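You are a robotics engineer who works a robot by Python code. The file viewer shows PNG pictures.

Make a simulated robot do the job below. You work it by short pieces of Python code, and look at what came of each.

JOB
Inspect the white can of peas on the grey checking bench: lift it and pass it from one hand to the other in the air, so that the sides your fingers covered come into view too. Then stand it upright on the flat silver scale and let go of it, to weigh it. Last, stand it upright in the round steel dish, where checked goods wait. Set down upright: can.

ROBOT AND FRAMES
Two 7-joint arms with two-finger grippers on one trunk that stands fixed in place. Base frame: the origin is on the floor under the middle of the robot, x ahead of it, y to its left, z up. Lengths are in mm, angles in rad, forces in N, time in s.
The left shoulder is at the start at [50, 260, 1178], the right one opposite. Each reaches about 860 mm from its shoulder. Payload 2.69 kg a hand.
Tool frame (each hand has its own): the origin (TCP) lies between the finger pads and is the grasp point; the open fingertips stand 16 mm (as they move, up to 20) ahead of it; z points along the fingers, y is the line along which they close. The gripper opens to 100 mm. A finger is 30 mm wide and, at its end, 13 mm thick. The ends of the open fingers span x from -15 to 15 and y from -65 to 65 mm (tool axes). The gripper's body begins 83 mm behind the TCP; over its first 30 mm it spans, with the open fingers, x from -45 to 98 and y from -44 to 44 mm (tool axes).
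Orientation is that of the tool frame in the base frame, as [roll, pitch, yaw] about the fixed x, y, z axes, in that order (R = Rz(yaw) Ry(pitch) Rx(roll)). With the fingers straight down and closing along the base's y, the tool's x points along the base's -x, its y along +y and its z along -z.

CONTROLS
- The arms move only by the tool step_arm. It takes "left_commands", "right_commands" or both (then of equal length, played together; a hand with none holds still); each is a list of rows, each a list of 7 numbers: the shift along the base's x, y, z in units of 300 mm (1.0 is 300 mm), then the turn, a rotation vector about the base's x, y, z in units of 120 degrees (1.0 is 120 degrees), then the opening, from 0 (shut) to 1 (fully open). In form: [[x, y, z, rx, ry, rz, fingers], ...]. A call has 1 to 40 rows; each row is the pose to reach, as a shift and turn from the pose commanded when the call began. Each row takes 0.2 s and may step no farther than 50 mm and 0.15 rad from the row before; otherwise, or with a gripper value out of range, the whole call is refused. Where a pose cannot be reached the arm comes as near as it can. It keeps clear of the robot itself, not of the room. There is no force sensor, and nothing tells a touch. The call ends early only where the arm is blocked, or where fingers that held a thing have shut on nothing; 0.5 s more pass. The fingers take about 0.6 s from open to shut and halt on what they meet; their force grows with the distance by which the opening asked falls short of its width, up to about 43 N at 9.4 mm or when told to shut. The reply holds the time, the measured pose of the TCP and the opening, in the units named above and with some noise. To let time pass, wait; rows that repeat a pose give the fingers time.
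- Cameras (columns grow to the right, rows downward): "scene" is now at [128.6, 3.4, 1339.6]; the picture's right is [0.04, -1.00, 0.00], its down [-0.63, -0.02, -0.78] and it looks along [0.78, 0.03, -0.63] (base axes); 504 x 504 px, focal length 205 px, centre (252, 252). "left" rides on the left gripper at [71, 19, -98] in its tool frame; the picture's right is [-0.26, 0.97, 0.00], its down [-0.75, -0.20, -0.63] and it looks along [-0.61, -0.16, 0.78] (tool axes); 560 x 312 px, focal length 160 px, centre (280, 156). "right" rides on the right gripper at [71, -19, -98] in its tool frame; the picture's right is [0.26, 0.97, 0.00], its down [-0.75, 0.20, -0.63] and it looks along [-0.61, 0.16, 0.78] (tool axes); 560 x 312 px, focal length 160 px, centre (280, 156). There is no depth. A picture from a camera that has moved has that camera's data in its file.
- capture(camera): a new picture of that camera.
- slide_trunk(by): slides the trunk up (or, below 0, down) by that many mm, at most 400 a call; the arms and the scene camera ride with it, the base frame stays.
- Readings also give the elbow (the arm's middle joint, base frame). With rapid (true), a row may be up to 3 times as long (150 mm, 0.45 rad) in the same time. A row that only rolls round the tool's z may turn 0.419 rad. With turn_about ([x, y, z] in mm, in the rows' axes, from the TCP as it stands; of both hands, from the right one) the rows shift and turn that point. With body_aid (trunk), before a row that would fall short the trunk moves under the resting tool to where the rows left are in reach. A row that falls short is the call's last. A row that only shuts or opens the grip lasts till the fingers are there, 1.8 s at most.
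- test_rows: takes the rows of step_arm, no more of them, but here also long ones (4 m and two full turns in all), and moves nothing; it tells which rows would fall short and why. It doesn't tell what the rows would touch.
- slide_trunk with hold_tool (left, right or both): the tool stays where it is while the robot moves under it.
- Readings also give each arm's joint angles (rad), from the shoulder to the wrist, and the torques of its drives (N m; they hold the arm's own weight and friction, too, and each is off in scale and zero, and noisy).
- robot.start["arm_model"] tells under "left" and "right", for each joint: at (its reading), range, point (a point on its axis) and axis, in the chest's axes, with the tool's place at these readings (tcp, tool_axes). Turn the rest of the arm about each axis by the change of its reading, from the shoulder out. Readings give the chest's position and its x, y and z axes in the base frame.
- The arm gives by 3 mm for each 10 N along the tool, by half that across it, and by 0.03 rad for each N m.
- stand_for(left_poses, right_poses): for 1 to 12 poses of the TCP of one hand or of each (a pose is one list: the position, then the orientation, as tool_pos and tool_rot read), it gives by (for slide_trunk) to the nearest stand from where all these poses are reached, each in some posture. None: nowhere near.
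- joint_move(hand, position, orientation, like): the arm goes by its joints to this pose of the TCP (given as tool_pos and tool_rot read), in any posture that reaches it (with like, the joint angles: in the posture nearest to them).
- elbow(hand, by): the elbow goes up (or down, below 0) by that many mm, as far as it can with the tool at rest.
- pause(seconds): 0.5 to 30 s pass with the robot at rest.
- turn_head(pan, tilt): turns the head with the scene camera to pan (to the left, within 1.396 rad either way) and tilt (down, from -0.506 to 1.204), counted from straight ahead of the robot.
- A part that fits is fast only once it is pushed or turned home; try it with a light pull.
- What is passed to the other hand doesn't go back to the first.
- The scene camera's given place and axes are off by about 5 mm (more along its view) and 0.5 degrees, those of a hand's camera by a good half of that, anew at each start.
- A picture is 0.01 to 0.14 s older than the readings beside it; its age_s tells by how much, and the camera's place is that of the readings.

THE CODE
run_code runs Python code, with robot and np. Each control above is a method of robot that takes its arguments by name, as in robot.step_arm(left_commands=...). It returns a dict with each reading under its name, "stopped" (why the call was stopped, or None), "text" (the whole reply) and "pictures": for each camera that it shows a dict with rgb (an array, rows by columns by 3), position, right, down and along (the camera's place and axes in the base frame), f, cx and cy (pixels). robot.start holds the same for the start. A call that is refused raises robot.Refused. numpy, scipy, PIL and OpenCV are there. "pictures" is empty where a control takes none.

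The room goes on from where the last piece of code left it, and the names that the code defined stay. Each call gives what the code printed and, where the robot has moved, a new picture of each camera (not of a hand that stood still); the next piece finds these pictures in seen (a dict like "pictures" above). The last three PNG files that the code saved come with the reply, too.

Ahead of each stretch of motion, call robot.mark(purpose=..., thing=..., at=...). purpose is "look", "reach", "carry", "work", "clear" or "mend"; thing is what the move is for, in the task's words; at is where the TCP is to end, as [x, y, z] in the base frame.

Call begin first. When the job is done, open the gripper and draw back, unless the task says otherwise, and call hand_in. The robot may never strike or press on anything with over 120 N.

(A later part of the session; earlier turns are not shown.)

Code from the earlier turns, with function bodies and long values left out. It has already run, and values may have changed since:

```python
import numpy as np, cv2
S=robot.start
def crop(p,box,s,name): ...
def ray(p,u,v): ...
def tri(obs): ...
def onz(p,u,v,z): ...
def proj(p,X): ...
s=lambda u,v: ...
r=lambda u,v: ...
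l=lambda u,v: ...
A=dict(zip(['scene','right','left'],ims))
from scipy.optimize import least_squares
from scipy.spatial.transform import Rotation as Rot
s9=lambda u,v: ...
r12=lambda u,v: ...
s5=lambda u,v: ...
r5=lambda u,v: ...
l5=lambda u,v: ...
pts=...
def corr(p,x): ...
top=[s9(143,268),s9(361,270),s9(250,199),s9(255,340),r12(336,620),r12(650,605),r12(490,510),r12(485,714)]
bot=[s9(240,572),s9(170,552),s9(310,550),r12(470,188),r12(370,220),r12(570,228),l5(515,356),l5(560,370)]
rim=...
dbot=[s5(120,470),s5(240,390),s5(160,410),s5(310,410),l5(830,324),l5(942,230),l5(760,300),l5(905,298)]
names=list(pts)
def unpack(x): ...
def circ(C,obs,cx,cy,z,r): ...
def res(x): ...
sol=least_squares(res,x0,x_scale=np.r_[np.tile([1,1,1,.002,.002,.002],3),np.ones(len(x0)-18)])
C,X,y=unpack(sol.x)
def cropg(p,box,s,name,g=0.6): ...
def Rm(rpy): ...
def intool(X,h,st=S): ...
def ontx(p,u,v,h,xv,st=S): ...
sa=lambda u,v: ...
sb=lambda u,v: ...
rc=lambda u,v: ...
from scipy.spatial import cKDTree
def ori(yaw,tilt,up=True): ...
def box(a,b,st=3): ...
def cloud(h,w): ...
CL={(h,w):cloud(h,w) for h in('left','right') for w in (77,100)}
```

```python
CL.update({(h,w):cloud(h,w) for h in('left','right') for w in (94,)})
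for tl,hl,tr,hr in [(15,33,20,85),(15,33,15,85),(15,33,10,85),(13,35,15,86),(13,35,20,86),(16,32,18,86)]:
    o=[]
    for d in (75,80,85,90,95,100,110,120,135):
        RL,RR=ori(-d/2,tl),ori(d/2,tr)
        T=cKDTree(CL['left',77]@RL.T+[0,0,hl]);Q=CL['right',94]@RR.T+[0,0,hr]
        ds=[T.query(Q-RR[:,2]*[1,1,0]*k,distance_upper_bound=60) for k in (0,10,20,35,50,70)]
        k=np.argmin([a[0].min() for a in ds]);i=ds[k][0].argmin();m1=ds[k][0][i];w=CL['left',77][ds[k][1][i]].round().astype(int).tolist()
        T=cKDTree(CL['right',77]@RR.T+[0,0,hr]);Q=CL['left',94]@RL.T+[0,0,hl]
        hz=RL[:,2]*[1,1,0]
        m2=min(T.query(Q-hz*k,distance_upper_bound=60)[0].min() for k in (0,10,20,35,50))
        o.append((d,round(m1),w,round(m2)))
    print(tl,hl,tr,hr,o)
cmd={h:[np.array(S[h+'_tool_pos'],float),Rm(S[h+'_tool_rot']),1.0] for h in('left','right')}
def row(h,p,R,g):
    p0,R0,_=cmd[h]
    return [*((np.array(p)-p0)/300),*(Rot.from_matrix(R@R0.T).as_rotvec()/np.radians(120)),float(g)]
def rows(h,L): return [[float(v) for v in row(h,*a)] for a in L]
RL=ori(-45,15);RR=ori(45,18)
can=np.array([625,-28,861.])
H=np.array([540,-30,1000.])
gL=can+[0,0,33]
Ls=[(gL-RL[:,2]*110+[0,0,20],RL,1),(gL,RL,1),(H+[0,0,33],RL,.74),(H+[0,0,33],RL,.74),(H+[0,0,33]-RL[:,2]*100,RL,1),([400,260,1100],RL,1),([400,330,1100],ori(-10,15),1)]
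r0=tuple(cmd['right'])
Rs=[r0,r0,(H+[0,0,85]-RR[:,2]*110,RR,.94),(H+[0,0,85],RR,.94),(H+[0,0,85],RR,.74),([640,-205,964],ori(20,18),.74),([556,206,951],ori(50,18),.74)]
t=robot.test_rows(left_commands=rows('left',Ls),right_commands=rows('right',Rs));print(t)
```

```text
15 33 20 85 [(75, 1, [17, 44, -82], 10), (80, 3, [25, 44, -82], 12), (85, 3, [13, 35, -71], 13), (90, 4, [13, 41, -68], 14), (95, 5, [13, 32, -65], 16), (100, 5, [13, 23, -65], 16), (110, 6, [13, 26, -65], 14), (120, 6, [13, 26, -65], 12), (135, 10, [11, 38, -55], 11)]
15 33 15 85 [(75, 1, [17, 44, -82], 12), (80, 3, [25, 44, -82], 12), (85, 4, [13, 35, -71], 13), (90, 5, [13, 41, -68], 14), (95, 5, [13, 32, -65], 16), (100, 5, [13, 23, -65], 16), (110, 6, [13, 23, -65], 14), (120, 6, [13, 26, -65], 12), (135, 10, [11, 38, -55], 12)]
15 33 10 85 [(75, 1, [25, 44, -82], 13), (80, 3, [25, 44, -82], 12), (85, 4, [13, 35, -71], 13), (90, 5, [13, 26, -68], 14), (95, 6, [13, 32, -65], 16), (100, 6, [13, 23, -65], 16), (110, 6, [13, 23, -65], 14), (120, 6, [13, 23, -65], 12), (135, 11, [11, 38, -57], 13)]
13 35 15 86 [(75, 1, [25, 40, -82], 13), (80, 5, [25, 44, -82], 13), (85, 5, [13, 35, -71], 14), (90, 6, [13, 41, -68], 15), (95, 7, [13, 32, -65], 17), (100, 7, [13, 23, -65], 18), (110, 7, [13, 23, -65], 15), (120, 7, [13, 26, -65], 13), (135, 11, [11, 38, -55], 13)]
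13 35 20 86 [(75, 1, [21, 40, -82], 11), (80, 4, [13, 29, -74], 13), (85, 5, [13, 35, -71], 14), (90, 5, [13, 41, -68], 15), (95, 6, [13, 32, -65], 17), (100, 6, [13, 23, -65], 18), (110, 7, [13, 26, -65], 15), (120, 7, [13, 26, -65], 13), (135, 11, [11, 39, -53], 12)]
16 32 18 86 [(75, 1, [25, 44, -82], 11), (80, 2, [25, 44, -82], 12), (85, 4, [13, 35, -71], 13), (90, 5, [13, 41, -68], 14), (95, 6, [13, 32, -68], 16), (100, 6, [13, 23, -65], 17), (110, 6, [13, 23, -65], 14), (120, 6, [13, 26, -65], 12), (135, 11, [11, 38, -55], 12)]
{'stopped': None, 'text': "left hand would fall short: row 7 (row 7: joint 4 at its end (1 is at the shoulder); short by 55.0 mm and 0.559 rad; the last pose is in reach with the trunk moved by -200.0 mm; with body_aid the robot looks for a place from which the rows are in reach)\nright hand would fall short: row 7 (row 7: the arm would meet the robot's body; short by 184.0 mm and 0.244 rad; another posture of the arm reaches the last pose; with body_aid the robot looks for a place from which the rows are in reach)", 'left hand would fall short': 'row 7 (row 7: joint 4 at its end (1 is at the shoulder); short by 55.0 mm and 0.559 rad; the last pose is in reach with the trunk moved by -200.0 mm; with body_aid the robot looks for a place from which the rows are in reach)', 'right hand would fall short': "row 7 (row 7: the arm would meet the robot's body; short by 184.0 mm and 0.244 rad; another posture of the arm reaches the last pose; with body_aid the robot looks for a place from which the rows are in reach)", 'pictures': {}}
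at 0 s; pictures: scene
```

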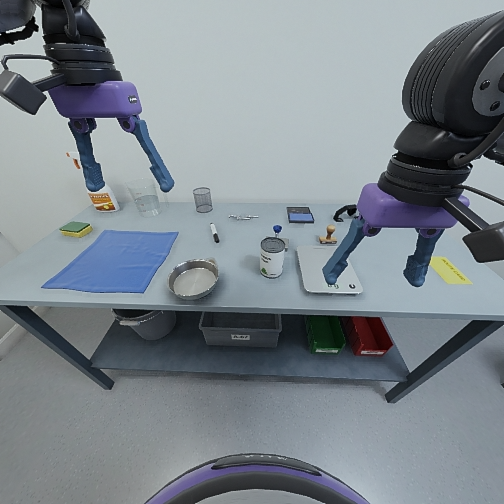

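```python
from math import comb
def bez(Pn):
    Pn=np.array(Pn,float);n=len(Pn)-1
    return lambda s:sum(comb(n,i)*s**i*(1-s)**(n-i)*Pn[i] for i in range(n+1))
def swing(R0,R1,sign=0):
    a=np.cross(R0[:,2],R1[:,2]);n=np.linalg.norm(a)
    a=a/n*np.arctan2(n,R0[:,2]@R1[:,2]) if n>1e-9 else a*0
    tw=Rot.from_matrix((Rot.from_rotvec(a).as_matrix()@R0).T@R1).as_rotvec()[2]
    if sign and tw*sign<0: tw+=sign*2*np.pi
    return lambda s:Rot.from_rotvec(a*s).as_matrix()@R0@Rot.from_rotvec([0,0,tw*s]).as_matrix()
def slerp(R0,R1):
    v=Rot.from_matrix(R1@R0.T).as_rotvec()
    return lambda s:Rot.from_rotvec(v*s).as_matrix()@R0
def timed(f,v=35,w=.14,up=3,dn=4,n=None):
    ss=np.linspace(0,1,401);F=[f(s) for s in ss]
    d=[max(np.linalg.norm(b[0]-a[0])/v,Rot.from_matrix(b[1]@a[1].T).magnitude()/w,1e-9) for a,b in zip(F,F[1:])]
    c=np.r_[0,np.cumsum(d)]
    def prof(n):
        i=np.arange(n)+.5
        return np.minimum(1,np.minimum(i/up,(n-i)/dn))
    if n is None:
        n=2
        while prof(n).sum()<c[-1]: n+=1
    q=np.cumsum(prof(n));q=q/q[-1]*c[-1]
    return [f(s) for s in np.interp(q,c,ss)]
def kw(left,right):
    k={}
    if left is not None:k['left_commands']=rows('left',left)
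    if right is not None:k['right_commands']=rows('right',right)
    return k
def test(left=None,right=None): print(robot.test_rows(**kw(left,right))['text'])
def go(left=None,right=None):
    global last
    last=robot.step_arm(**kw(left,right))
    if left is not None:cmd['left']=list(left[-1])
    if right is not None:cmd['right']=list(right[-1])
    print('stopped:',last['stopped']);print(last['text']);return last
RLp=ori(-30,15)
pre=gL-RLp[:,2]*85+[0,0,8]
p0,R0,_=cmd['left']
B=bez([p0,p0+[10,-70,-110],pre-RLp[:,2]*50+[0,0,35],pre]);W=swing(R0,RLp)
L1=timed(lambda s:(B(s),W(min(1,s/.92)),1.0))
print(len(L1));test(left=L1)
for p,R,g in L1[::2]+L1[-1:]:
    Q=CL['left',100]@R.T+p
    print(p.round(),(p-R[:,2]*205).round(),Q[:,2].min().round(),Q[:,1].min().round())
```

```text
25
left hand would fall short: row 19, 20, 21, 22, 23, 24, 25 (row 19: joint 5 at its end (1 is at the shoulder); short by 7.0 mm and 0.052 rad; another posture of the arm reaches the last pose; with body_aid the robot looks for a place from which the rows are in reach)
[ 448.  215. 1222.] [ 446.  215. 1427.] 1206.0 149.0
[ 450.  202. 1203.] [ 433.  211. 1407.] 1182.0 135.0
[ 455.  182. 1172.] [ 417.  203. 1372.] 1144.0 116.0
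[ 462.  160. 1141.] [ 402.  195. 1334.] 1105.0 101.0
[ 470.  139. 1110.] [ 390.  185. 1293.] 1067.0 77.0
[ 479.  117. 1079.] [ 380.  174. 1249.] 1030.0 49.0
[ 489.   96. 1050.] [ 373.  164. 1204.] 996.0 28.0
[ 500.   77. 1021.] [ 368.  153. 1158.] 968.0 16.0
[512.  58. 995.] [ 365.  143. 1111.] 946.0 2.0
[523.  42. 971.] [ 366.  133. 1066.] 930.0 -16.0
[535.  28. 950.] [ 369.  125. 1021.] 922.0 -35.0
[544.  20. 937.] [373. 119. 990.] 920.0 -44.0
[554.  13. 924.] [382. 112. 977.] 907.0 -51.0
[554.  13. 924.] [382. 112. 977.] 907.0 -51.0
at 0 s; pictures: scene
```

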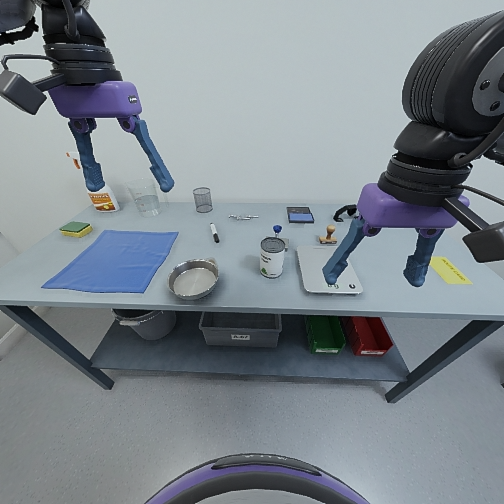

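```python
AM=S['arm_model']
def fk(h,q,cz=1177.8):
    m=AM[h];R=np.eye(3);t=np.array([0.1,1.3,cz]);ax=[];pt=[]
    for i in range(7):
        a=np.array(m['axis'][i]);a=a/np.linalg.norm(a);p=np.array(m['point'][i])
        ax.append(R@a);pt.append(R@p+t)
        Ri=Rot.from_rotvec(a*(q[i]-m['at'][i])).as_matrix()
        t=t+R@(p-Ri@p);R=R@Ri
    p=R@np.array(m['tcp'])+t;Rt=R@np.array(m['tool_axes']).T
    J=np.array([np.r_[np.cross(a,p-b)/300,a] for a,b in zip(ax,pt)]).T
    return p,Rt,J,pt
def track(h,q,L,cz=1177.8,sub=4):
    q=np.array(q,float);out=[]
    for p,R,g in L:
        pa,Ra,_,_=fk(h,q,cz);W=slerp(Ra,R)
        for k in range(1,sub+3):
            s=min(1,k/sub)
            pc,Rc,J,pt=fk(h,q,cz)
            e=np.r_[(pa+(p-pa)*s-pc)/300,Rot.from_matrix(W(s)@Rc.T).as_rotvec()]
            q=q+J.T@np.linalg.solve(J@J.T+1e-3*np.eye(6),e)
        out.append((q.copy(),pt[3]))
    return out
for dz in (0,-100,-170):
  for yaw in (-30,-40):
    Rp=ori(yaw,15);pre=gL-Rp[:,2]*85+[0,0,8];pa=p0+[0,0,dz]
    B=bez([pa,pa+(pre-pa)*[.1,.35,.35],pre-Rp[:,2]*50+[0,0,25],pre]);W=swing(R0,Rp)
    L=timed(lambda s:(B(s),W(min(1,s/.92)),1.0))+[(gL,Rp,1),(gL+[-20,0,80],ori(-40,15),1),(H+[0,0,33],ori(-50,15),1)]
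    o=track('left',S['left_joint angles'],L,1177.8+dz)
    print(dz,yaw)
    for q,e in o[4:-4:5]+o[-4:]:print('  ',q.round(2),e.round())
```

```text
0 -30
   [ 2.12  0.77 -1.65  1.86 -1.22  1.57 -1.6 ] [ 264.  477. 1308.]
   [ 2.01  0.79 -1.76  2.1  -1.63  1.16 -0.71] [ 276.  481. 1279.]
   [ 1.68  0.72 -1.77  2.18 -2.36  1.    0.29] [ 310.  464. 1203.]
   [ 1.18  0.64 -1.59  2.06 -3.07  0.94  1.03] [ 306.  442. 1072.]
   [ 0.93  0.55 -1.45  1.88 -3.41  0.81  1.39] [ 285.  416. 1004.]
   [ 0.96  0.34 -1.44  1.5  -3.44  0.64  1.42] [311. 354. 997.]
   [ 1.17  0.47 -1.52  1.7  -3.14  0.55  1.3 ] [ 330.  393. 1061.]
   [ 1.34  0.59 -1.59  1.94 -2.96  0.52  1.23] [ 327.  430. 1112.]
0 -40
   [ 2.11  0.79 -1.64  1.86 -1.21  1.55 -1.62] [ 263.  482. 1302.]
   [ 1.96  0.84 -1.74  2.08 -1.59  1.08 -0.81] [ 269.  494. 1263.]
   [ 1.6   0.81 -1.73  2.13 -2.31  0.79  0.15] [ 292.  486. 1181.]
   [ 1.    0.71 -1.4   1.97 -3.01  0.62  0.88] [ 273.  461. 1038.]
   [ 0.81  0.61 -1.26  1.84 -3.19  0.5   1.05] [258. 434. 988.]
   [ 0.86  0.37 -1.27  1.47 -3.2   0.38  1.04] [293. 363. 978.]
   [ 1.01  0.45 -1.32  1.7  -3.03  0.56  1.02] [ 312.  387. 1020.]
   [ 1.17  0.58 -1.39  1.94 -2.81  0.56  0.95] [ 315.  426. 1068.]
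-100 -30
   [ 2.15  0.76 -1.64  1.83 -1.2   1.6  -1.61] [ 263.  474. 1215.]
   [ 2.09  0.77 -1.71  2.05 -1.51  1.22 -0.77] [ 269.  478. 1199.]
   [ 1.9   0.72 -1.75  2.17 -2.1   1.01  0.21] [ 298.  465. 1158.]
   [ 1.48  0.65 -1.62  2.14 -2.79  1.01  1.03] [ 323.  446. 1052.]
   [ 1.23  0.58 -1.52  2.03 -3.13  0.94  1.37] [320. 427. 982.]
   [ 1.22  0.4  -1.52  1.68 -3.15  0.77  1.37] [343. 371. 971.]
   [ 1.43  0.5  -1.56  1.79 -2.85  0.63  1.24] [ 347.  402. 1037.]
   [ 1.61  0.6  -1.59  1.99 -2.62  0.56  1.16] [ 333.  432. 1089.]
-100 -40
   [ 2.13  0.78 -1.63  1.82 -1.18  1.58 -1.64] [ 262.  478. 1210.]
   [ 2.05  0.82 -1.7   2.03 -1.47  1.15 -0.86] [ 264.  490. 1185.]
   [ 1.82  0.81 -1.73  2.12 -2.04  0.82  0.08] [ 285.  486. 1135.]
   [ 1.32  0.75 -1.48  2.08 -2.75  0.71  0.91] [ 298.  471. 1017.]
   [ 1.13  0.67 -1.37  1.98 -2.96  0.65  1.1 ] [296. 451. 966.]
   [ 1.14  0.45 -1.4   1.64 -2.98  0.53  1.08] [329. 386. 952.]
   [ 1.3   0.49 -1.4   1.79 -2.8   0.67  1.06] [ 341.  399. 1001.]
   [ 1.46  0.6  -1.42  1.99 -2.54  0.63  0.96] [ 333.  430. 1050.]
-170 -30
   [ 2.17  0.75 -1.63  1.8  -1.18  1.62 -1.62] [ 262.  471. 1150.]
   [ 2.14  0.76 -1.68  2.   -1.43  1.26 -0.81] [ 264.  474. 1143.]
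   [ 2.03  0.72 -1.73  2.12 -1.92  1.02  0.14] [ 287.  463. 1121.]
   [ 1.7   0.65 -1.63  2.15 -2.57  1.01  1.02] [ 322.  446. 1041.]
   [ 1.45  0.59 -1.54  2.07 -2.92  0.98  1.37] [333. 429. 975.]
   [ 1.41  0.42 -1.56  1.74 -2.96  0.82  1.36] [356. 376. 959.]
   [ 1.62  0.5  -1.58  1.8  -2.64  0.65  1.2 ] [ 349.  402. 1023.]
   [ 1.81  0.6  -1.6   1.96 -2.37  0.56  1.08] [ 326.  430. 1074.]
-170 -40
   [ 2.15  0.77 -1.62  1.8  -1.16  1.61 -1.64] [ 261.  476. 1145.]
   [ 2.1   0.81 -1.67  1.98 -1.39  1.2  -0.89] [ 260.  486. 1129.]
   [ 1.96  0.8  -1.71  2.09 -1.85  0.85  0.  ] [ 277.  484. 1099.]
   [ 1.56  0.75 -1.53  2.09 -2.54  0.74  0.9 ] [ 304.  473. 1005.]
   [ 1.37  0.69 -1.44  2.03 -2.77  0.7   1.12] [312. 457. 957.]
   [ 1.34  0.47 -1.46  1.71 -2.81  0.6   1.1 ] [346. 393. 941.]
   [ 1.52  0.5  -1.45  1.8  -2.61  0.7   1.07] [349. 401. 994.]
   [ 1.68  0.59 -1.45  1.96 -2.33  0.64  0.94] [ 333.  429. 1042.]
at 0 s; pictures: none, as the robot has not moved
```

```python
def ik(h,p,R,q0,cz=1177.8):
    q0=np.array(q0,float)
    def f(q):
        a,b,_,_=fk(h,q,cz);return np.r_[(a-p),300*Rot.from_matrix(b@R.T).as_rotvec(),1.0*(q-q0)]
    return least_squares(f,q0).x
pre=gL-RLp[:,2]*95+[0,0,8]
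qL0=np.array(S['left_joint angles'])
qL1=ik('left',pre,RLp,[0.95,0.55,-1.45,1.88,-0.27,-0.81,-1.75]);print(qL1)
TR=cKDTree(CL['right',100]@cmd['right'][1].T+cmd['right'][0])
def cyl(Q,c,r,z0,z1):
    dr=np.maximum(np.hypot(Q[:,0]-c[0],Q[:,1]-c[1])-r,0);dz=np.maximum(np.maximum(Q[:,2]-z1,z0-Q[:,2]),0)
    return np.hypot(dr,dz).min()
def rep(L):
    for p,R,g in L:
        Q=CL['left',100]@R.T+p
        print(p.round(),(p-R[:,2]*205).round(),R[:,2].round(2),'zmin',Q[:,2].min().round(),'R',TR.query(Q)[0].min().round(),'can',cyl(Q,can,37,861,968).round(),'dish',cyl(Q,(556,206),76,861,896).round())
rep([(*fk('left',qL0+(qL1-qL0)*s)[:2],1) for s in np.linspace(0,1,13)])
```

```text
[ 0.928  0.571 -1.463  1.918 -0.276 -0.824 -1.749]
[ 447.  217. 1226.] [ 447.  217. 1431.] [ 0. -0. -1.] zmin 1209.0 R 259.0 can 320.0 dish 315.0
[ 456.  163. 1189.] [ 463.  207. 1389.] [-0.04 -0.22 -0.98] zmin 1159.0 R 206.0 can 275.0 dish 264.0
[ 459.  110. 1162.] [ 475.  197. 1347.] [-0.08 -0.42 -0.9 ] zmin 1120.0 R 162.0 can 245.0 dish 225.0
[ 460.   62. 1144.] [ 483.  188. 1304.] [-0.11 -0.61 -0.78] zmin 1092.0 R 133.0 can 213.0 dish 206.0
[ 462.   20. 1133.] [ 486.  178. 1262.] [-0.12 -0.77 -0.63] zmin 1074.0 R 122.0 can 184.0 dish 208.0
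[ 468.  -12. 1127.] [ 484.  169. 1220.] [-0.08 -0.89 -0.45] zmin 1065.0 R 115.0 can 168.0 dish 222.0
[ 480.  -36. 1121.] [ 479.  161. 1180.] [ 0.   -0.96 -0.29] zmin 1058.0 R 99.0 can 160.0 dish 219.0
[ 496.  -48. 1111.] [ 469.  153. 1140.] [ 0.13 -0.98 -0.14] zmin 1052.0 R 100.0 can 150.0 dish 189.0
[ 516.  -51. 1093.] [ 456.  145. 1103.] [ 0.29 -0.96 -0.05] zmin 1042.0 R 98.0 can 134.0 dish 158.0
[ 534.  -45. 1066.] [ 440.  137. 1068.] [ 0.46 -0.89 -0.01] zmin 1014.0 R 100.0 can 107.0 dish 131.0
[ 548.  -30. 1028.] [ 421.  130. 1036.] [ 0.62 -0.78 -0.04] zmin 981.0 R 109.0 can 59.0 dish 106.0
[553.  -9. 981.] [ 398.  123. 1006.] [ 0.75 -0.64 -0.12] zmin 949.0 R 128.0 can 21.0 dish 86.0
[546.  18. 927.] [374. 117. 980.] [ 0.84 -0.48 -0.26] zmin 910.0 R 156.0 can 54.0 dish 56.0
at 0 s; pictures: none, as the robot has not moved
```

```python
pre=gL-RLp[:,2]*80+[0,0,6]
qL1=ik('left',pre,RLp,qL1)
qLm=ik('left',pre-RLp[:,2]*70+[0,15,10],RLp,qL1);print(qLm,qL1)
def jpath(h,Qc,pa,Ra,pb,Rb,g0,g1):
    Bq=bez(Qc);a=fk(h,Qc[0]);b=fk(h,Qc[-1])
    ea=Rot.from_matrix(Ra@a[1].T).as_rotvec();eb=Rot.from_matrix(Rb@b[1].T).as_rotvec()
    def f(s):
        p,R,_,_=fk(h,Bq(s))
        return p+(pa-a[0])*(1-s)+(pb-b[0])*s,Rot.from_matrix(Rot.from_rotvec(ea*(1-s)+eb*s).as_matrix()@R).as_matrix(),g0+(g1-g0)*min(1,s*1.5)
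    return f
L1=timed(jpath('left',[qL0,qLm,qL1],p0,R0,pre,RLp,1,1),v=38)
print(len(L1));rep(L1);test(left=L1+[(gL,RLp,1),(gL+[-10,0,60],ori(-35,15),.74),(H+[0,0,33],ori(-50,15),.74)])
```

```text
[ 0.908  0.743 -1.463  2.15  -0.275 -0.885 -1.755] [ 0.933  0.537 -1.461  1.856 -0.278 -0.797 -1.744]
26
[ 448.  211. 1221.] [ 449.  215. 1426.] [-0.   -0.02 -1.  ] zmin 1203.0 R 253.0 can 314.0 dish 310.0
[ 451.  197. 1209.] [ 453.  213. 1413.] [-0.01 -0.08 -1.  ] zmin 1188.0 R 238.0 can 300.0 dish 294.0
[ 453.  171. 1191.] [ 459.  209. 1392.] [-0.03 -0.18 -0.98] zmin 1163.0 R 212.0 can 279.0 dish 268.0
[ 453.  140. 1171.] [ 465.  205. 1365.] [-0.06 -0.32 -0.95] zmin 1135.0 R 183.0 can 259.0 dish 240.0
[ 452.  111. 1156.] [ 470.  201. 1339.] [-0.09 -0.44 -0.89] zmin 1113.0 R 158.0 can 244.0 dish 219.0
[ 450.   84. 1145.] [ 472.  197. 1314.] [-0.11 -0.55 -0.83] zmin 1095.0 R 138.0 can 231.0 dish 206.0
[ 449.   59. 1136.] [ 473.  193. 1290.] [-0.12 -0.65 -0.75] zmin 1082.0 R 124.0 can 213.0 dish 202.0
[ 448.   37. 1131.] [ 473.  189. 1266.] [-0.12 -0.74 -0.66] zmin 1072.0 R 116.0 can 199.0 dish 203.0
[ 448.   18. 1127.] [ 471.  186. 1243.] [-0.11 -0.82 -0.57] zmin 1066.0 R 112.0 can 190.0 dish 208.0
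[ 450.    2. 1124.] [ 469.  182. 1221.] [-0.09 -0.88 -0.47] zmin 1062.0 R 112.0 can 184.0 dish 217.0
[ 454.  -11. 1122.] [ 465.  179. 1199.] [-0.06 -0.93 -0.38] zmin 1059.0 R 104.0 can 180.0 dish 225.0
[ 459.  -21. 1120.] [ 461.  175. 1179.] [-0.01 -0.96 -0.29] zmin 1057.0 R 94.0 can 176.0 dish 218.0
[ 466.  -28. 1116.] [ 455.  172. 1159.] [ 0.06 -0.98 -0.21] zmin 1055.0 R 89.0 can 172.0 dish 206.0
[ 475.  -33. 1111.] [ 449.  169. 1140.] [ 0.13 -0.98 -0.14] zmin 1053.0 R 88.0 can 166.0 dish 190.0
[ 484.  -34. 1105.] [ 442.  165. 1121.] [ 0.21 -0.98 -0.08] zmin 1049.0 R 91.0 can 159.0 dish 175.0
[ 494.  -34. 1095.] [ 435.  162. 1103.] [ 0.29 -0.96 -0.04] zmin 1044.0 R 99.0 can 150.0 dish 160.0
[ 505.  -31. 1083.] [ 427.  159. 1086.] [ 0.38 -0.93 -0.01] zmin 1032.0 R 103.0 can 133.0 dish 147.0
[ 514.  -26. 1069.] [ 419.  155. 1070.] [ 0.47 -0.88 -0.01] zmin 1016.0 R 105.0 can 112.0 dish 137.0
[ 523.  -20. 1051.] [ 410.  151. 1054.] [ 0.55 -0.83 -0.01] zmin 999.0 R 109.0 can 90.0 dish 124.0
[ 531.  -12. 1030.] [ 402.  147. 1038.] [ 0.63 -0.77 -0.04] zmin 983.0 R 114.0 can 66.0 dish 109.0
[ 537.   -3. 1007.] [ 393.  142. 1023.] [ 0.7  -0.71 -0.08] zmin 967.0 R 121.0 can 46.0 dish 98.0
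[542.   6. 981.] [ 386.  136. 1008.] [ 0.76 -0.63 -0.13] zmin 951.0 R 131.0 can 39.0 dish 88.0
[545.  14. 955.] [380. 129. 994.] [ 0.8  -0.56 -0.19] zmin 932.0 R 143.0 can 45.0 dish 68.0
[549.  17. 935.] [379. 121. 983.] [ 0.83 -0.51 -0.23] zmin 917.0 R 154.0 can 50.0 dish 57.0
[555.  13. 923.] [384. 113. 976.] [ 0.84 -0.48 -0.26] zmin 906.0 R 161.0 can 46.0 dish 53.0
[558.  11. 921.] [387. 110. 974.] [ 0.84 -0.48 -0.26] zmin 904.0 R 162.0 can 43.0 dish 54.0
every row is in reach
at 0 s; pictures: scene
```

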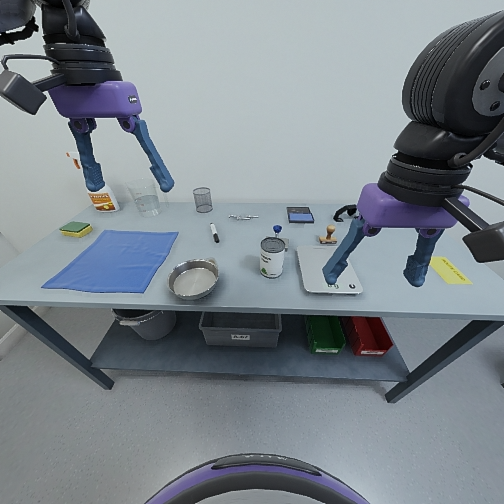

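```python
robot.mark(purpose='reach',thing='white can of peas',at=[float(v) for v in gL])
st1=go(left=L1)
```

```text
stopped: None
t: 5.7
left_tool_pos: [558.2, 11.0, 919.8]
left_tool_rot: [3.137, -1.313, -0.516]
left_grip_width: 99.9
left_joint angles: [1.038, 0.546, -1.587, 1.857, -0.304, -0.82, -1.613]
left_joint torques: [14.12, 0.07, 8.09, 3.65, -0.98, 0.08, 0.02]
left_elbow: [304.3, 413.2, 1028.5]
right_tool_pos: [345.5, -146.3, 1135.4]
right_tool_rot: [-3.14, -0.001, 3.14]
right_grip_width: 100.2
right_joint angles: [1.703, 0.644, -1.161, 2.105, -1.211, 1.927, -1.593]
right_joint torques: [12.53, 1.24, 6.4, -2.19, -0.04, -0.2, -0.06]
right_elbow: [319.3, -444.3, 1220.0]
left joints allow a turn about the tool's z of: [2.269, -3.316]
trunk travel left (down, up): [-236.0, 87.0]
chest position: [0.1, 1.3, 1177.7]
chest axes: [[1.0, 0.0, 0.0], [0.0, 1.0, 0.0], [0.0, 0.0, 1.0]]
head pan, tilt: [0.038, 0.675]
at 6 s; pictures: scene, left
```

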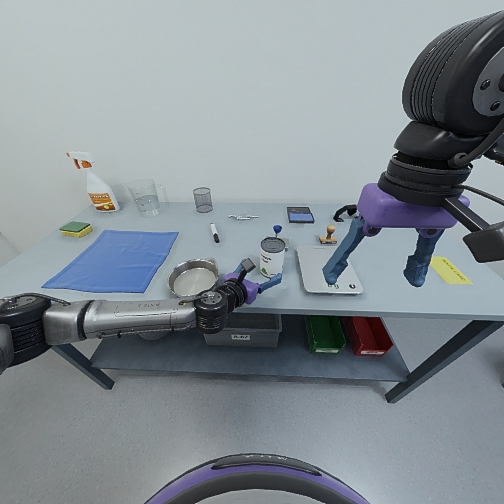

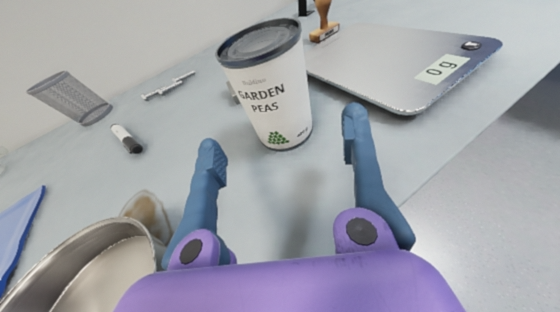

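```python
def avg(c,n=4):
    fr=[robot.capture(camera=c)['pictures'][c] for i in range(n)]
    m=dict(fr[0]); m['rgb']=np.mean([f['rgb'] for f in fr],0).round().astype(np.uint8)
    for k in ['position','right','down','along']: m[k]=np.mean([f[k] for f in fr],0)
    return m
A['left2']=avg('left');A['scene2']=avg('scene');A['right2']=avg('right')
crop(A['left2'],(200,5,340,165),7,'a.png')
crop(A['left2'],(290,0,520,130),5,'b.png')
crop(A['left2'],(0,90,220,312),5,'c.png')
```

```text
at 6 s; pictures: a.png, b.png, c.png
```

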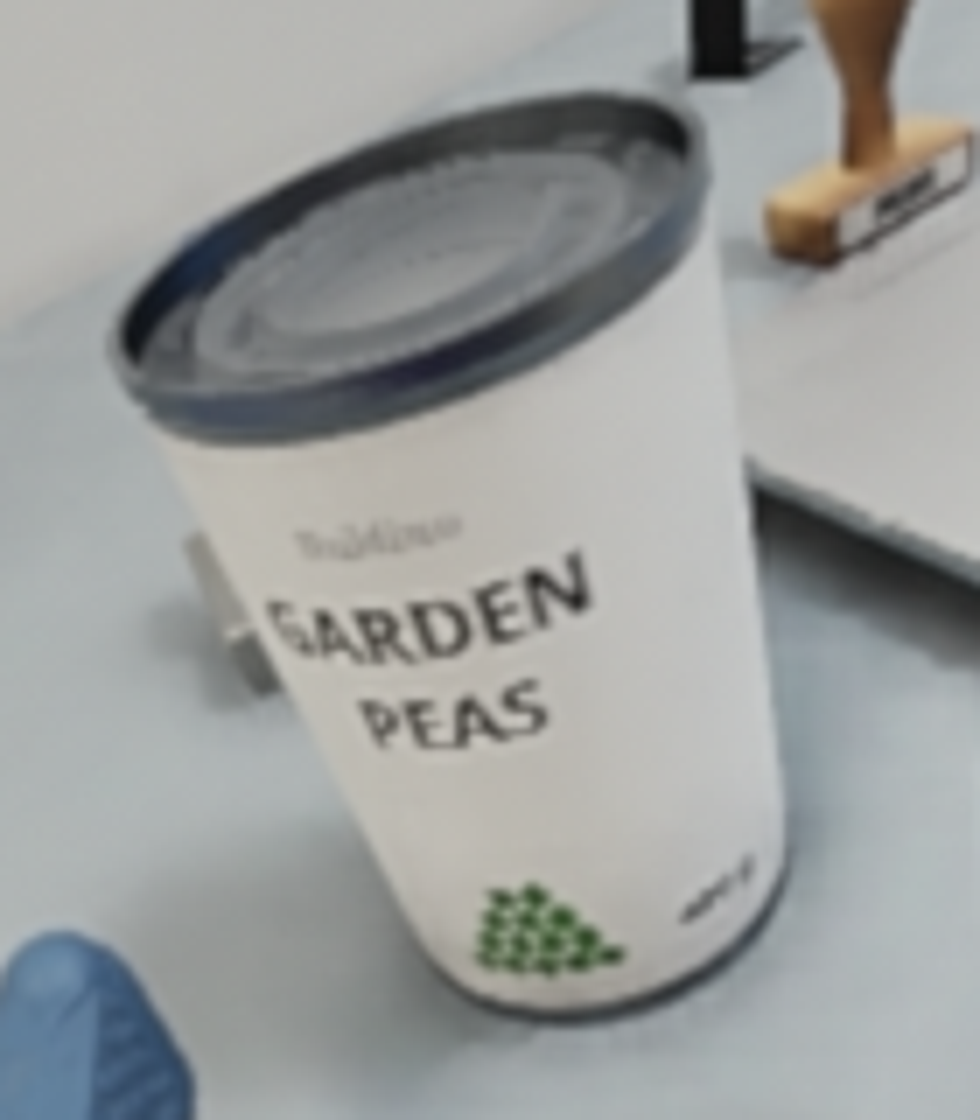

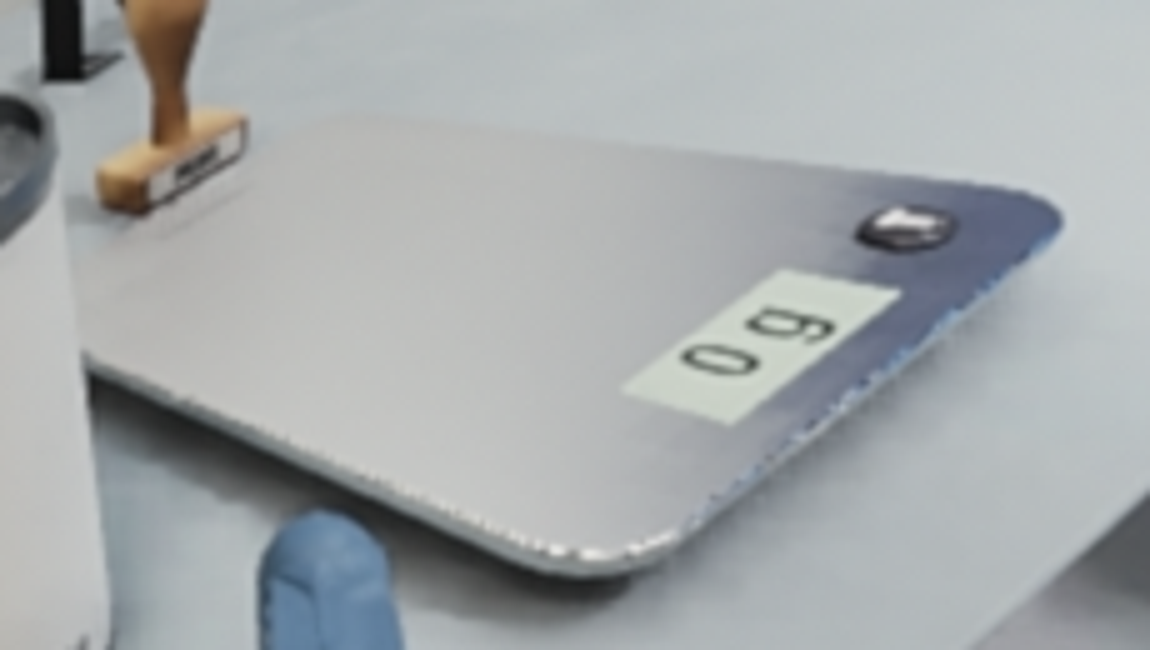

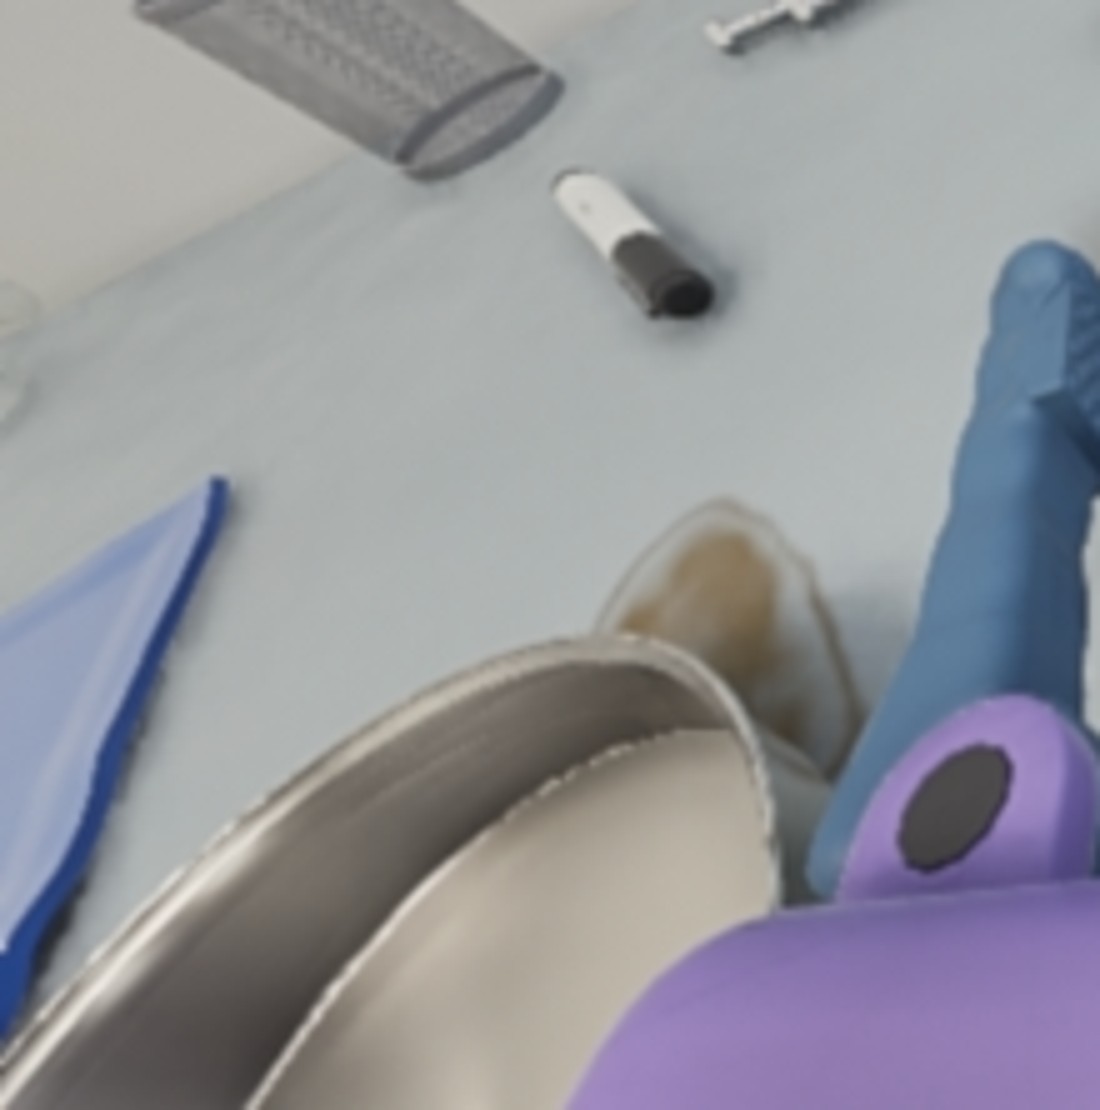

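```python
a7=lambda u,v:('left2',200+u/7,5+v/7)
b5=lambda u,v:('left2',290+u/5,v/5)
c5=lambda u,v:('left2',u/5,90+v/5)
pts['mb'].append(c5(686,294));pts['mw'].append(c5(574,188));pts['button'].append(b5(906,228));pts['g'].append(b5(790,323));pts['0'].append(b5(721,361))
top+=[a7(110,345),a7(706,140),a7(600,90),a7(400,125),a7(200,232),a7(250,398),a7(500,325),a7(660,222)]
bot+=[a7(560,1024),a7(460,996),a7(700,990),a7(780,910)]
rim+=[c5(620,630),c5(400,702),c5(200,850),c5(0,1058),c5(740,700),c5(780,850)]
dbot+=[c5(700,730),c5(550,783),c5(400,907),c5(250,1105)]
def corrc(p,x):
    M=np.stack([p['right'],p['down'],p['along']],1)
    return corr(p,np.r_[M@x[:3],M@x[3:6]])
idx={'s':0,'r':1,'l':2}
def unpack(x):
    C={c:corrc(A[c],x[6*idx[c[0]]:6*idx[c[0]]+6]) for c in A}
    return C,x[18:18+3*len(names)].reshape(-1,3),x[18+3*len(names):]
x0=sol.x.copy();x0[:18]=0
sol=least_squares(res,x0,x_scale=np.r_[np.tile([1,1,1,.002,.002,.002],3),np.ones(len(x0)-18)])
C,X,y=unpack(sol.x)
print(sol.cost,len(sol.fun));print(sol.x[:18].reshape(3,6));print(dict(zip(names,X.round(1))));print(y)
cov=np.linalg.inv(sol.jac.T@sol.jac);print(np.sqrt(np.diag(cov))[-11:])
# pivots seen from the hand cameras
for c,h in(('left2','left'),('right2','right')):
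    g=A[c]['rgb'].astype(float)
    for (u,v) in ([(191,251),(361,232)] if h=='left' else [(197,245),(367,262)]):
        sub=g[v-20:v+20,u-20:u+20];m=(np.abs(sub-g[v,u]).max(2)<22).astype(np.uint8)
        n,lab=cv2.connectedComponents(m);yy,xx=np.nonzero(lab==lab[20,20])
        uu,vv=u-20+xx.mean()+.5,v-20+yy.mean()+.5
        print(c,round(uu,1),round(vv,1),len(xx),ontx(C[c],uu,vv,h,12.5,st1),ontx(A[c],uu,vv,h,12.5,st1))
zs=X[names.index('g')][2]
for o in [b5(620,390),b5(730,427),b5(903,292),b5(782,269),b5(300,447),b5(850,405),b5(700,150),b5(230,172)]:print(onz(C[o[0]],o[1],o[2],zs))
```

```text
40.27581489120697 150
[[-7.991 -2.596  7.752 -0.005 -0.009  0.002]
 [ 0.761 -0.336 -2.263 -0.    -0.002 -0.003]
 [ 0.616  2.156  0.304 -0.002  0.    -0.003]]
{'mb': array([773.6, 176.7, 869.2]), 'mw': array([896.2, 223.1, 870.6]), 'knob': array([761.8, -48.9, 939. ]), 'button': array([ 551.9, -259.7,  879.1]), 'g': array([ 550.5, -213.8,  878.6]), '0': array([ 553.6, -195. ,  877.9]), 'pad': array([ 932.4, -115.4,  861.4]), 'pad2': array([ 923.1, -221. ,  866.9]), 'stamp': array([ 802.2, -252. ,  918. ]), 'dishc': array([556.7, 207.1, 872. ]), 'cant': array([624.9, -26.3, 969.3])}
[625.471 -25.753 970.077 863.495  36.363 556.266 207.377 900.844  75.53  872.015  63.428]
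[1.697 0.842 1.657 2.011 0.321 1.369 0.772 1.821 0.412 1.897 0.664]
left2 190.9 251.4 338 [ 12.5 -33.1 -74.3] [ 12.5 -35.2 -72. ]
left2 361.6 231.8 588 [ 12.5  31.3 -74.4] [ 12.5  31.5 -72.3]
right2 197.4 248.2 820 [ 12.5 -30.  -79. ] [ 12.5 -30.  -78. ]
right2 366.5 267.4 560 [ 12.5  29.9 -79.5] [ 12.5  28.1 -78.7]
[ 562.955 -174.292  878.611]
[ 539.081 -172.878  878.611]
[ 539.552 -234.193  878.611]
[ 563.555 -234.358  878.611]
[ 605.363 -118.564  878.611]
[ 526.713 -190.358  878.611]
[ 613.051 -285.953  878.611]
[ 742.078 -230.517  878.611]
at 6 s; pictures: none, as the robot has not moved
```

```python
can=np.array([625.5,-25.8,863.3])
hor=lambda R:R[:,2]*[1,1,0]/np.linalg.norm(R[:2,2])
gL=can+[0,0,33]-hor(RLp)*1.5
pa=cmd['left'][0]
L2=timed(lambda s:(pa+(gL-pa)*s,RLp,1.0),v=24,up=2,dn=3)+[(gL,RLp,0.0)]
print(len(L2))
robot.mark(purpose='reach',thing='white can of peas',at=[float(v) for v in gL])
st2=go(left=L2)
A['left3']=avg('left');crop(A['left3'],(100,0,460,312),3,'a.png')
```

```text
7
stopped: None
t: 8.2
left_tool_pos: [624.6, -24.2, 897.8]
left_tool_rot: [3.137, -1.314, -0.522]
left_grip_width: 74.9
left_joint angles: [1.049, 0.363, -1.564, 1.518, -0.318, -0.663, -1.578]
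left_joint torques: [16.71, -1.47, 8.24, 3.3, -0.77, -0.05, 0.0]
left_elbow: [323.4, 361.2, 1020.0]
right_tool_pos: [345.6, -146.4, 1135.3]
right_tool_rot: [-3.14, -0.001, 3.14]
right_grip_width: 100.2
right_joint angles: [1.703, 0.646, -1.161, 2.105, -1.211, 1.927, -1.593]
right_joint torques: [12.51, 1.08, 6.35, -2.14, -0.06, -0.18, -0.06]
right_elbow: [319.3, -444.3, 1220.0]
left joints allow a turn about the tool's z of: [2.443, -2.793]
trunk travel left (down, up): [-236.0, 87.0]
chest position: [0.1, 1.3, 1177.7]
chest axes: [[1.0, 0.0, 0.0], [0.0, 1.0, 0.0], [0.0, 0.0, 1.0]]
head pan, tilt: [0.038, 0.675]
at 8 s; pictures: scene, left, a.png
```

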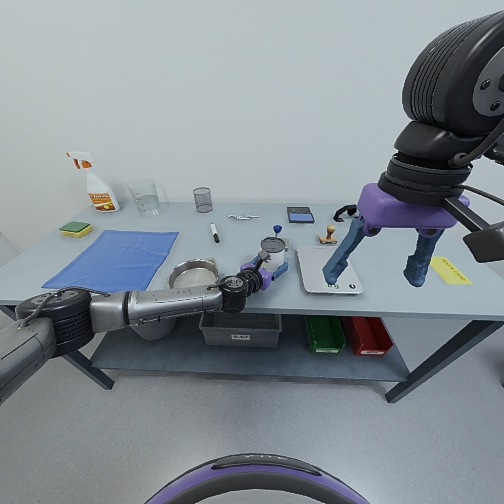

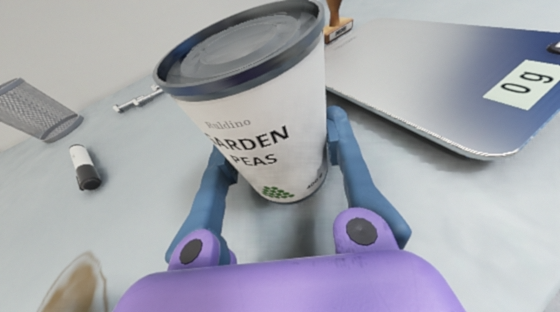

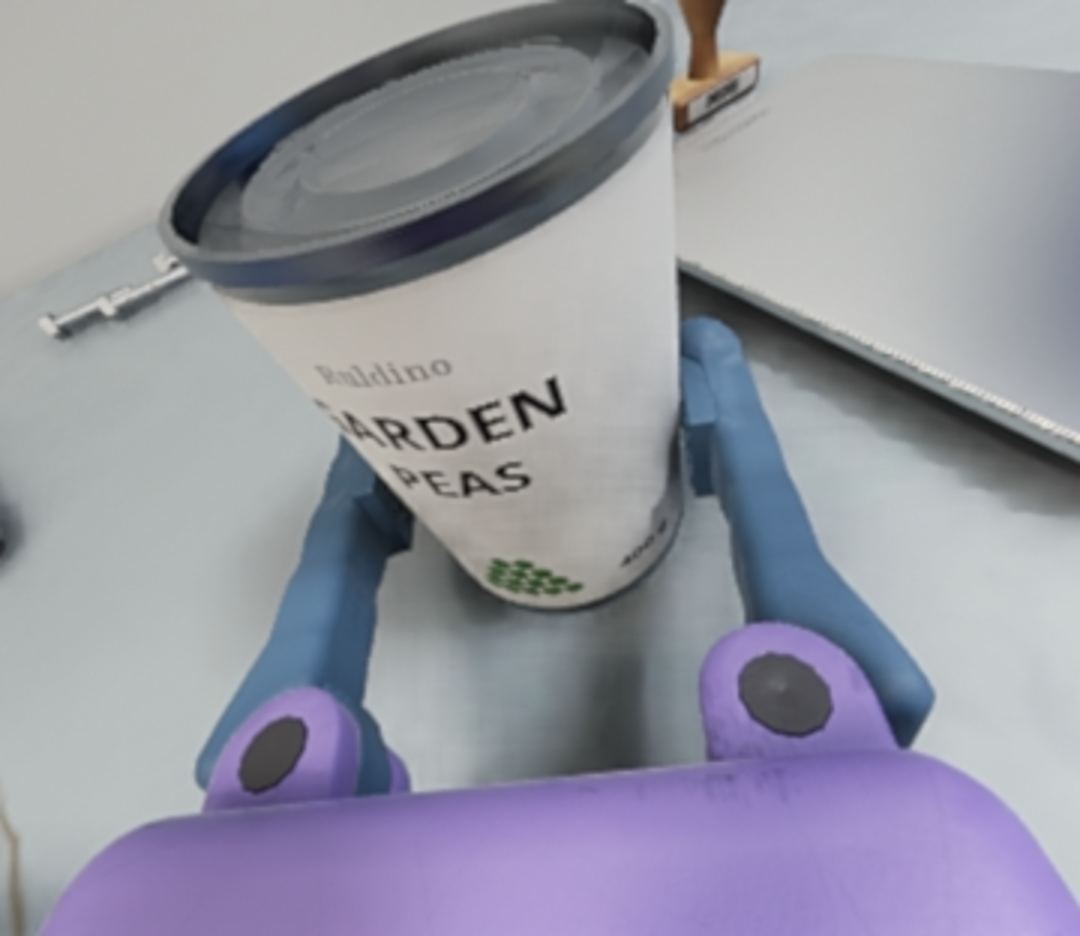

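```python
Rg=Rm(st2['left_tool_rot']);pg=np.array(st2['left_tool_pos'])
canL=Rg.T@(can-pg);axL=Rg.T@[0,0,1];print(canL,axL)
H=np.array([565,-45,975.])
RLh=ori(-50,15);RRh=ori(50,15)
pLh=H-RLh@canL
gR=H+[0,0,86]
preR=gR-hor(RRh)*95+[0,0,12]
qR0=np.array(st2['right_joint angles'])
qR1=ik('right',preR,RRh,[1.3,0.7,-1.3,2.0,-0.3,-0.7,-1.6]);qRm=ik('right',preR-hor(RRh)*60+[0,-30,10],RRh,qR1);print(qRm,qR1)
R3=timed(jpath('right',[qR0,qRm,qR1],cmd['right'][0],cmd['right'][1],preR,RRh,1,.94),v=38)
B=bez([gL,gL+[0,0,70],pLh+(gL-pLh)*[.4,.4,0],pLh]);W=slerp(RLp,RLh)
sm=lambda s:np.clip(s,0,1)**2*(3-2*np.clip(s,0,1))
L3=timed(lambda s:(B(s),W(sm(s)),0.0),n=len(R3))
print(len(R3))
for (pl,Rl,_),(p,R,g) in zip(L3,R3):
    Q=CL['right',100]@R.T+p;c=pl+Rl@canL
    print(p.round(),R[:,2].round(2),'zmin',Q[:,2].min().round(),'L',cKDTree(CL['left',77]@Rl.T+pl).query(Q)[0].min().round(),'can',cyl(Q,c,37,c[2],c[2]+107).round(),c.round())
park=(np.array([540,400,1080.]),ori(-15,15),1)
restL=[(pLh,RLh,0),(pLh-hor(RLh)*90,RLh,.94),park,park,park,park,park]
restR=[(gR,RRh,.94),(gR,RRh,0),([640,-203,965],ori(25,15),0),([640,-203,1020],ori(25,15),0),([556,207,1020],ori(40,15),0),([556,207,955],ori(40,15),0),([490,150,1000],ori(40,15),1)]
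test(left=L3+restL,right=R3+restR)
for q,e in track('right',qR1,[(np.array(a,float),b,c) for a,b,c in restR],sub=20):print(q.round(2),e.round())
for q,e in track('left',st2['left_joint angles'],restL[:3],sub=20):print(q.round(2),e.round())
```

```text
[-32.968   0.891  10.293] [ 0.967  0.001 -0.254]
[ 2.187  1.338 -2.396  2.295  0.181 -0.033 -1.789] [ 1.717  1.081 -1.918  2.2    0.145 -0.239 -1.731]
23
[ 343. -145. 1133.] [-0.02  0.01 -1.  ] zmin 1116.0 L 189.0 can 281.0 [625. -27. 863.]
[ 335. -140. 1126.] [-0.07  0.05 -1.  ] zmin 1106.0 L 183.0 can 283.0 [625. -27. 867.]
[ 322. -132. 1118.] [-0.16  0.13 -0.98] zmin 1093.0 L 175.0 can 287.0 [625. -27. 873.]
[ 309. -122. 1112.] [-0.25  0.22 -0.94] zmin 1082.0 L 168.0 can 291.0 [624. -27. 880.]
[ 299. -113. 1110.] [-0.32  0.32 -0.89] zmin 1074.0 L 163.0 can 293.0 [623. -27. 887.]
[ 293. -103. 1111.] [-0.36  0.41 -0.83] zmin 1071.0 L 158.0 can 291.0 [622. -27. 894.]
[ 290.  -93. 1113.] [-0.39  0.51 -0.77] zmin 1071.0 L 153.0 can 287.0 [621. -28. 901.]
[ 292.  -85. 1118.] [-0.39  0.6  -0.69] zmin 1073.0 L 148.0 can 278.0 [619. -28. 908.]
[ 297.  -77. 1123.] [-0.38  0.69 -0.62] zmin 1077.0 L 143.0 can 267.0 [617. -29. 915.]
[ 305.  -72. 1128.] [-0.34  0.77 -0.54] zmin 1082.0 L 139.0 can 251.0 [615. -30. 921.]
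[ 317.  -68. 1133.] [-0.28  0.84 -0.47] zmin 1087.0 L 137.0 can 233.0 [612. -30. 928.]
[ 332.  -66. 1137.] [-0.21  0.89 -0.4 ] zmin 1091.0 L 135.0 can 213.0 [610. -31. 934.]
[ 348.  -66. 1139.] [-0.13  0.93 -0.34] zmin 1096.0 L 122.0 can 190.0 [606. -32. 941.]
[ 367.  -69. 1140.] [-0.04  0.96 -0.29] zmin 1099.0 L 100.0 can 165.0 [603. -33. 947.]
[ 387.  -75. 1138.] [ 0.07  0.97 -0.25] zmin 1100.0 L 82.0 can 141.0 [599. -35. 953.]
[ 407.  -83. 1134.] [ 0.17  0.96 -0.22] zmin 1099.0 L 73.0 can 117.0 [594. -36. 958.]
[ 427.  -93. 1128.] [ 0.28  0.94 -0.2 ] zmin 1096.0 L 78.0 can 96.0 [589. -38. 963.]
[ 447. -105. 1118.] [ 0.38  0.9  -0.2 ] zmin 1090.0 L 88.0 can 79.0 [584. -39. 968.]
[ 466. -117. 1105.] [ 0.47  0.85 -0.22] zmin 1081.0 L 92.0 can 72.0 [578. -41. 971.]
[ 482. -127. 1091.] [ 0.55  0.8  -0.24] zmin 1070.0 L 79.0 can 71.0 [573. -43. 974.]
[ 494. -130. 1080.] [ 0.6   0.76 -0.26] zmin 1061.0 L 70.0 can 70.0 [568. -44. 975.]
[ 502. -122. 1073.] [ 0.62  0.74 -0.26] zmin 1056.0 L 57.0 can 61.0 [566. -45. 975.]
[ 504. -118. 1073.] [ 0.62  0.74 -0.26] zmin 1056.0 L 53.0 can 57.0 [565. -45. 975.]
right hand would fall short: row 28, 29, 30 (row 28: joint 5 at its end (1 is at the shoulder); short by 246.0 mm and 0.175 rad; the last pose is in reach with the trunk moved by -50.0 mm; with body_aid the robot looks for a place from which the rows are in reach)
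[ 1.62  0.78 -1.83  1.95  0.13 -0.3  -1.68] [ 298. -477. 1185.]
[ 1.62  0.78 -1.83  1.95  0.13 -0.3  -1.68] [ 298. -477. 1185.]
[ 1.22  0.93 -1.6   1.78 -0.21 -0.43 -1.52] [ 249. -512. 1105.]
[ 1.41  0.97 -1.69  1.84  0.01 -0.45 -1.62] [ 251. -519. 1144.]
[ 1.38 -0.01 -1.68  1.51  0.07 -0.83 -1.65] [ 374. -237. 1114.]
[ 1.25 -0.02 -1.72  1.42 -0.11 -0.78 -1.57] [ 362. -232. 1072.]
[ 1.31  0.17 -1.71  1.86 -0.05 -1.02 -1.61] [ 367. -294. 1091.]
[ 1.39  0.52 -1.7   1.81  0.04 -0.45 -1.73] [ 341.  408. 1121.]
[ 1.34  0.78 -1.7   2.1  -0.03 -0.47 -1.73] [ 291.  480. 1120.]
[ 1.57  1.59 -1.71  2.11  0.44 -0.29 -2.03] [  63.  592. 1175.]
at 8 s; pictures: scene
```

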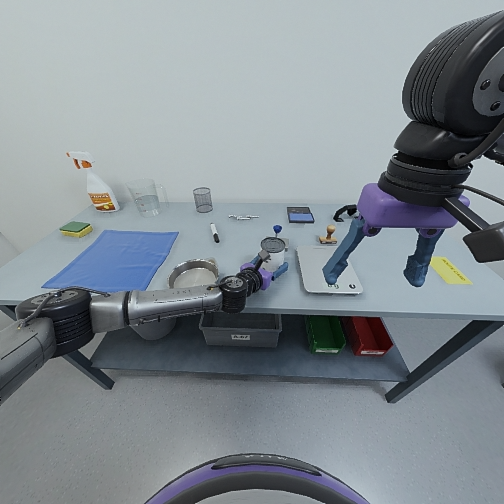

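```python
def ik3(h,p,R,q0,q3):
    def f(q):
        a,b,_,_=fk(h,q);return np.r_[(a-p),300*Rot.from_matrix(b@R.T).as_rotvec(),100*(q[2]-q3)]
    return least_squares(f,np.array(q0,float)).x
cands={}
for q3 in (-1.3,-1.45,-1.6):
  for yw in (50,40):
    qa=ik3('right',preR,RRh,[1.3,0.9,q3,2.1,-0.3,-0.4,-1.6],q3)
    qm=ik3('right',preR-hor(RRh)*40+[0,0,5],ori(yw,20),qa,q3+.05)
    if yw==50: qm[4]=(qm[4]+qR0[4])/2;qm[6]=(qm[6]+qR0[6])/2
    Rc=timed(jpath('right',[qR0,qm,qa],cmd['right'][0],cmd['right'][1],preR,RRh,1,.94),v=38)
    Lc=timed(lambda s:(B(s),W(sm(s)),0.0),n=len(Rc))
    cands[q3,yw]=(Lc,Rc)
    print(q3,yw,qm.round(2),qa.round(2),len(Rc),[p.round().tolist() for p,_,_ in Rc[::4]]);test(left=Lc+restL,right=Rc+restR)
```

```text
-1.3 50 [ 1.18  1.22 -1.25  2.28 -0.07 -0.43 -2.16] [ 1.18  1.09 -1.3   2.2   0.78 -0.36 -2.52] 26 [[344.0, -144.0, 1134.0], [311.0, -92.0, 1126.0], [299.0, -44.0, 1162.0], [342.0, -30.0, 1210.0], [427.0, -59.0, 1217.0], [501.0, -113.0, 1148.0], [505.0, -120.0, 1075.0]]
every row is in reach
-1.3 40 [ 1.17  1.18 -1.25  2.37  0.63 -0.62 -2.27] [ 1.18  1.09 -1.3   2.2   0.78 -0.36 -2.52] 27 [[343.0, -144.0, 1134.0], [294.0, -96.0, 1129.0], [259.0, -48.0, 1170.0], [283.0, -23.0, 1227.0], [363.0, -30.0, 1247.0], [453.0, -69.0, 1193.0], [497.0, -117.0, 1089.0]]
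every row is in reach
-1.45 50 [ 1.32  1.23 -1.4   2.28 -0.09 -0.39 -2.13] [ 1.31  1.1  -1.45  2.2   0.68 -0.32 -2.38] 26 [[344.0, -144.0, 1134.0], [311.0, -94.0, 1124.0], [300.0, -46.0, 1155.0], [342.0, -30.0, 1197.0], [424.0, -56.0, 1203.0], [496.0, -108.0, 1142.0], [505.0, -119.0, 1075.0]]
every row is in reach
-1.45 40 [ 1.31  1.19 -1.4   2.37  0.58 -0.59 -2.19] [ 1.31  1.1  -1.45  2.2   0.68 -0.32 -2.38] 27 [[343.0, -144.0, 1134.0], [294.0, -97.0, 1128.0], [261.0, -49.0, 1164.0], [285.0, -22.0, 1216.0], [361.0, -27.0, 1233.0], [448.0, -65.0, 1184.0], [496.0, -116.0, 1088.0]]
every row is in reach
-1.6 50 [ 1.45  1.23 -1.55  2.28 -0.11 -0.35 -2.1 ] [ 1.44  1.11 -1.6   2.2   0.55 -0.29 -2.22] 25 [[344.0, -144.0, 1134.0], [311.0, -93.0, 1122.0], [303.0, -45.0, 1151.0], [352.0, -31.0, 1188.0], [436.0, -62.0, 1183.0], [500.0, -115.0, 1115.0], [504.0, -118.0, 1073.0]]
every row is in reach
-1.6 40 [ 1.45  1.2  -1.55  2.37  0.53 -0.56 -2.11] [ 1.44  1.11 -1.6   2.2   0.55 -0.29 -2.22] 26 [[343.0, -144.0, 1134.0], [293.0, -95.0, 1127.0], [263.0, -46.0, 1162.0], [294.0, -19.0, 1208.0], [375.0, -28.0, 1215.0], [460.0, -74.0, 1157.0], [501.0, -119.0, 1075.0]]
every row is in reach
at 8 s; pictures: scene
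```

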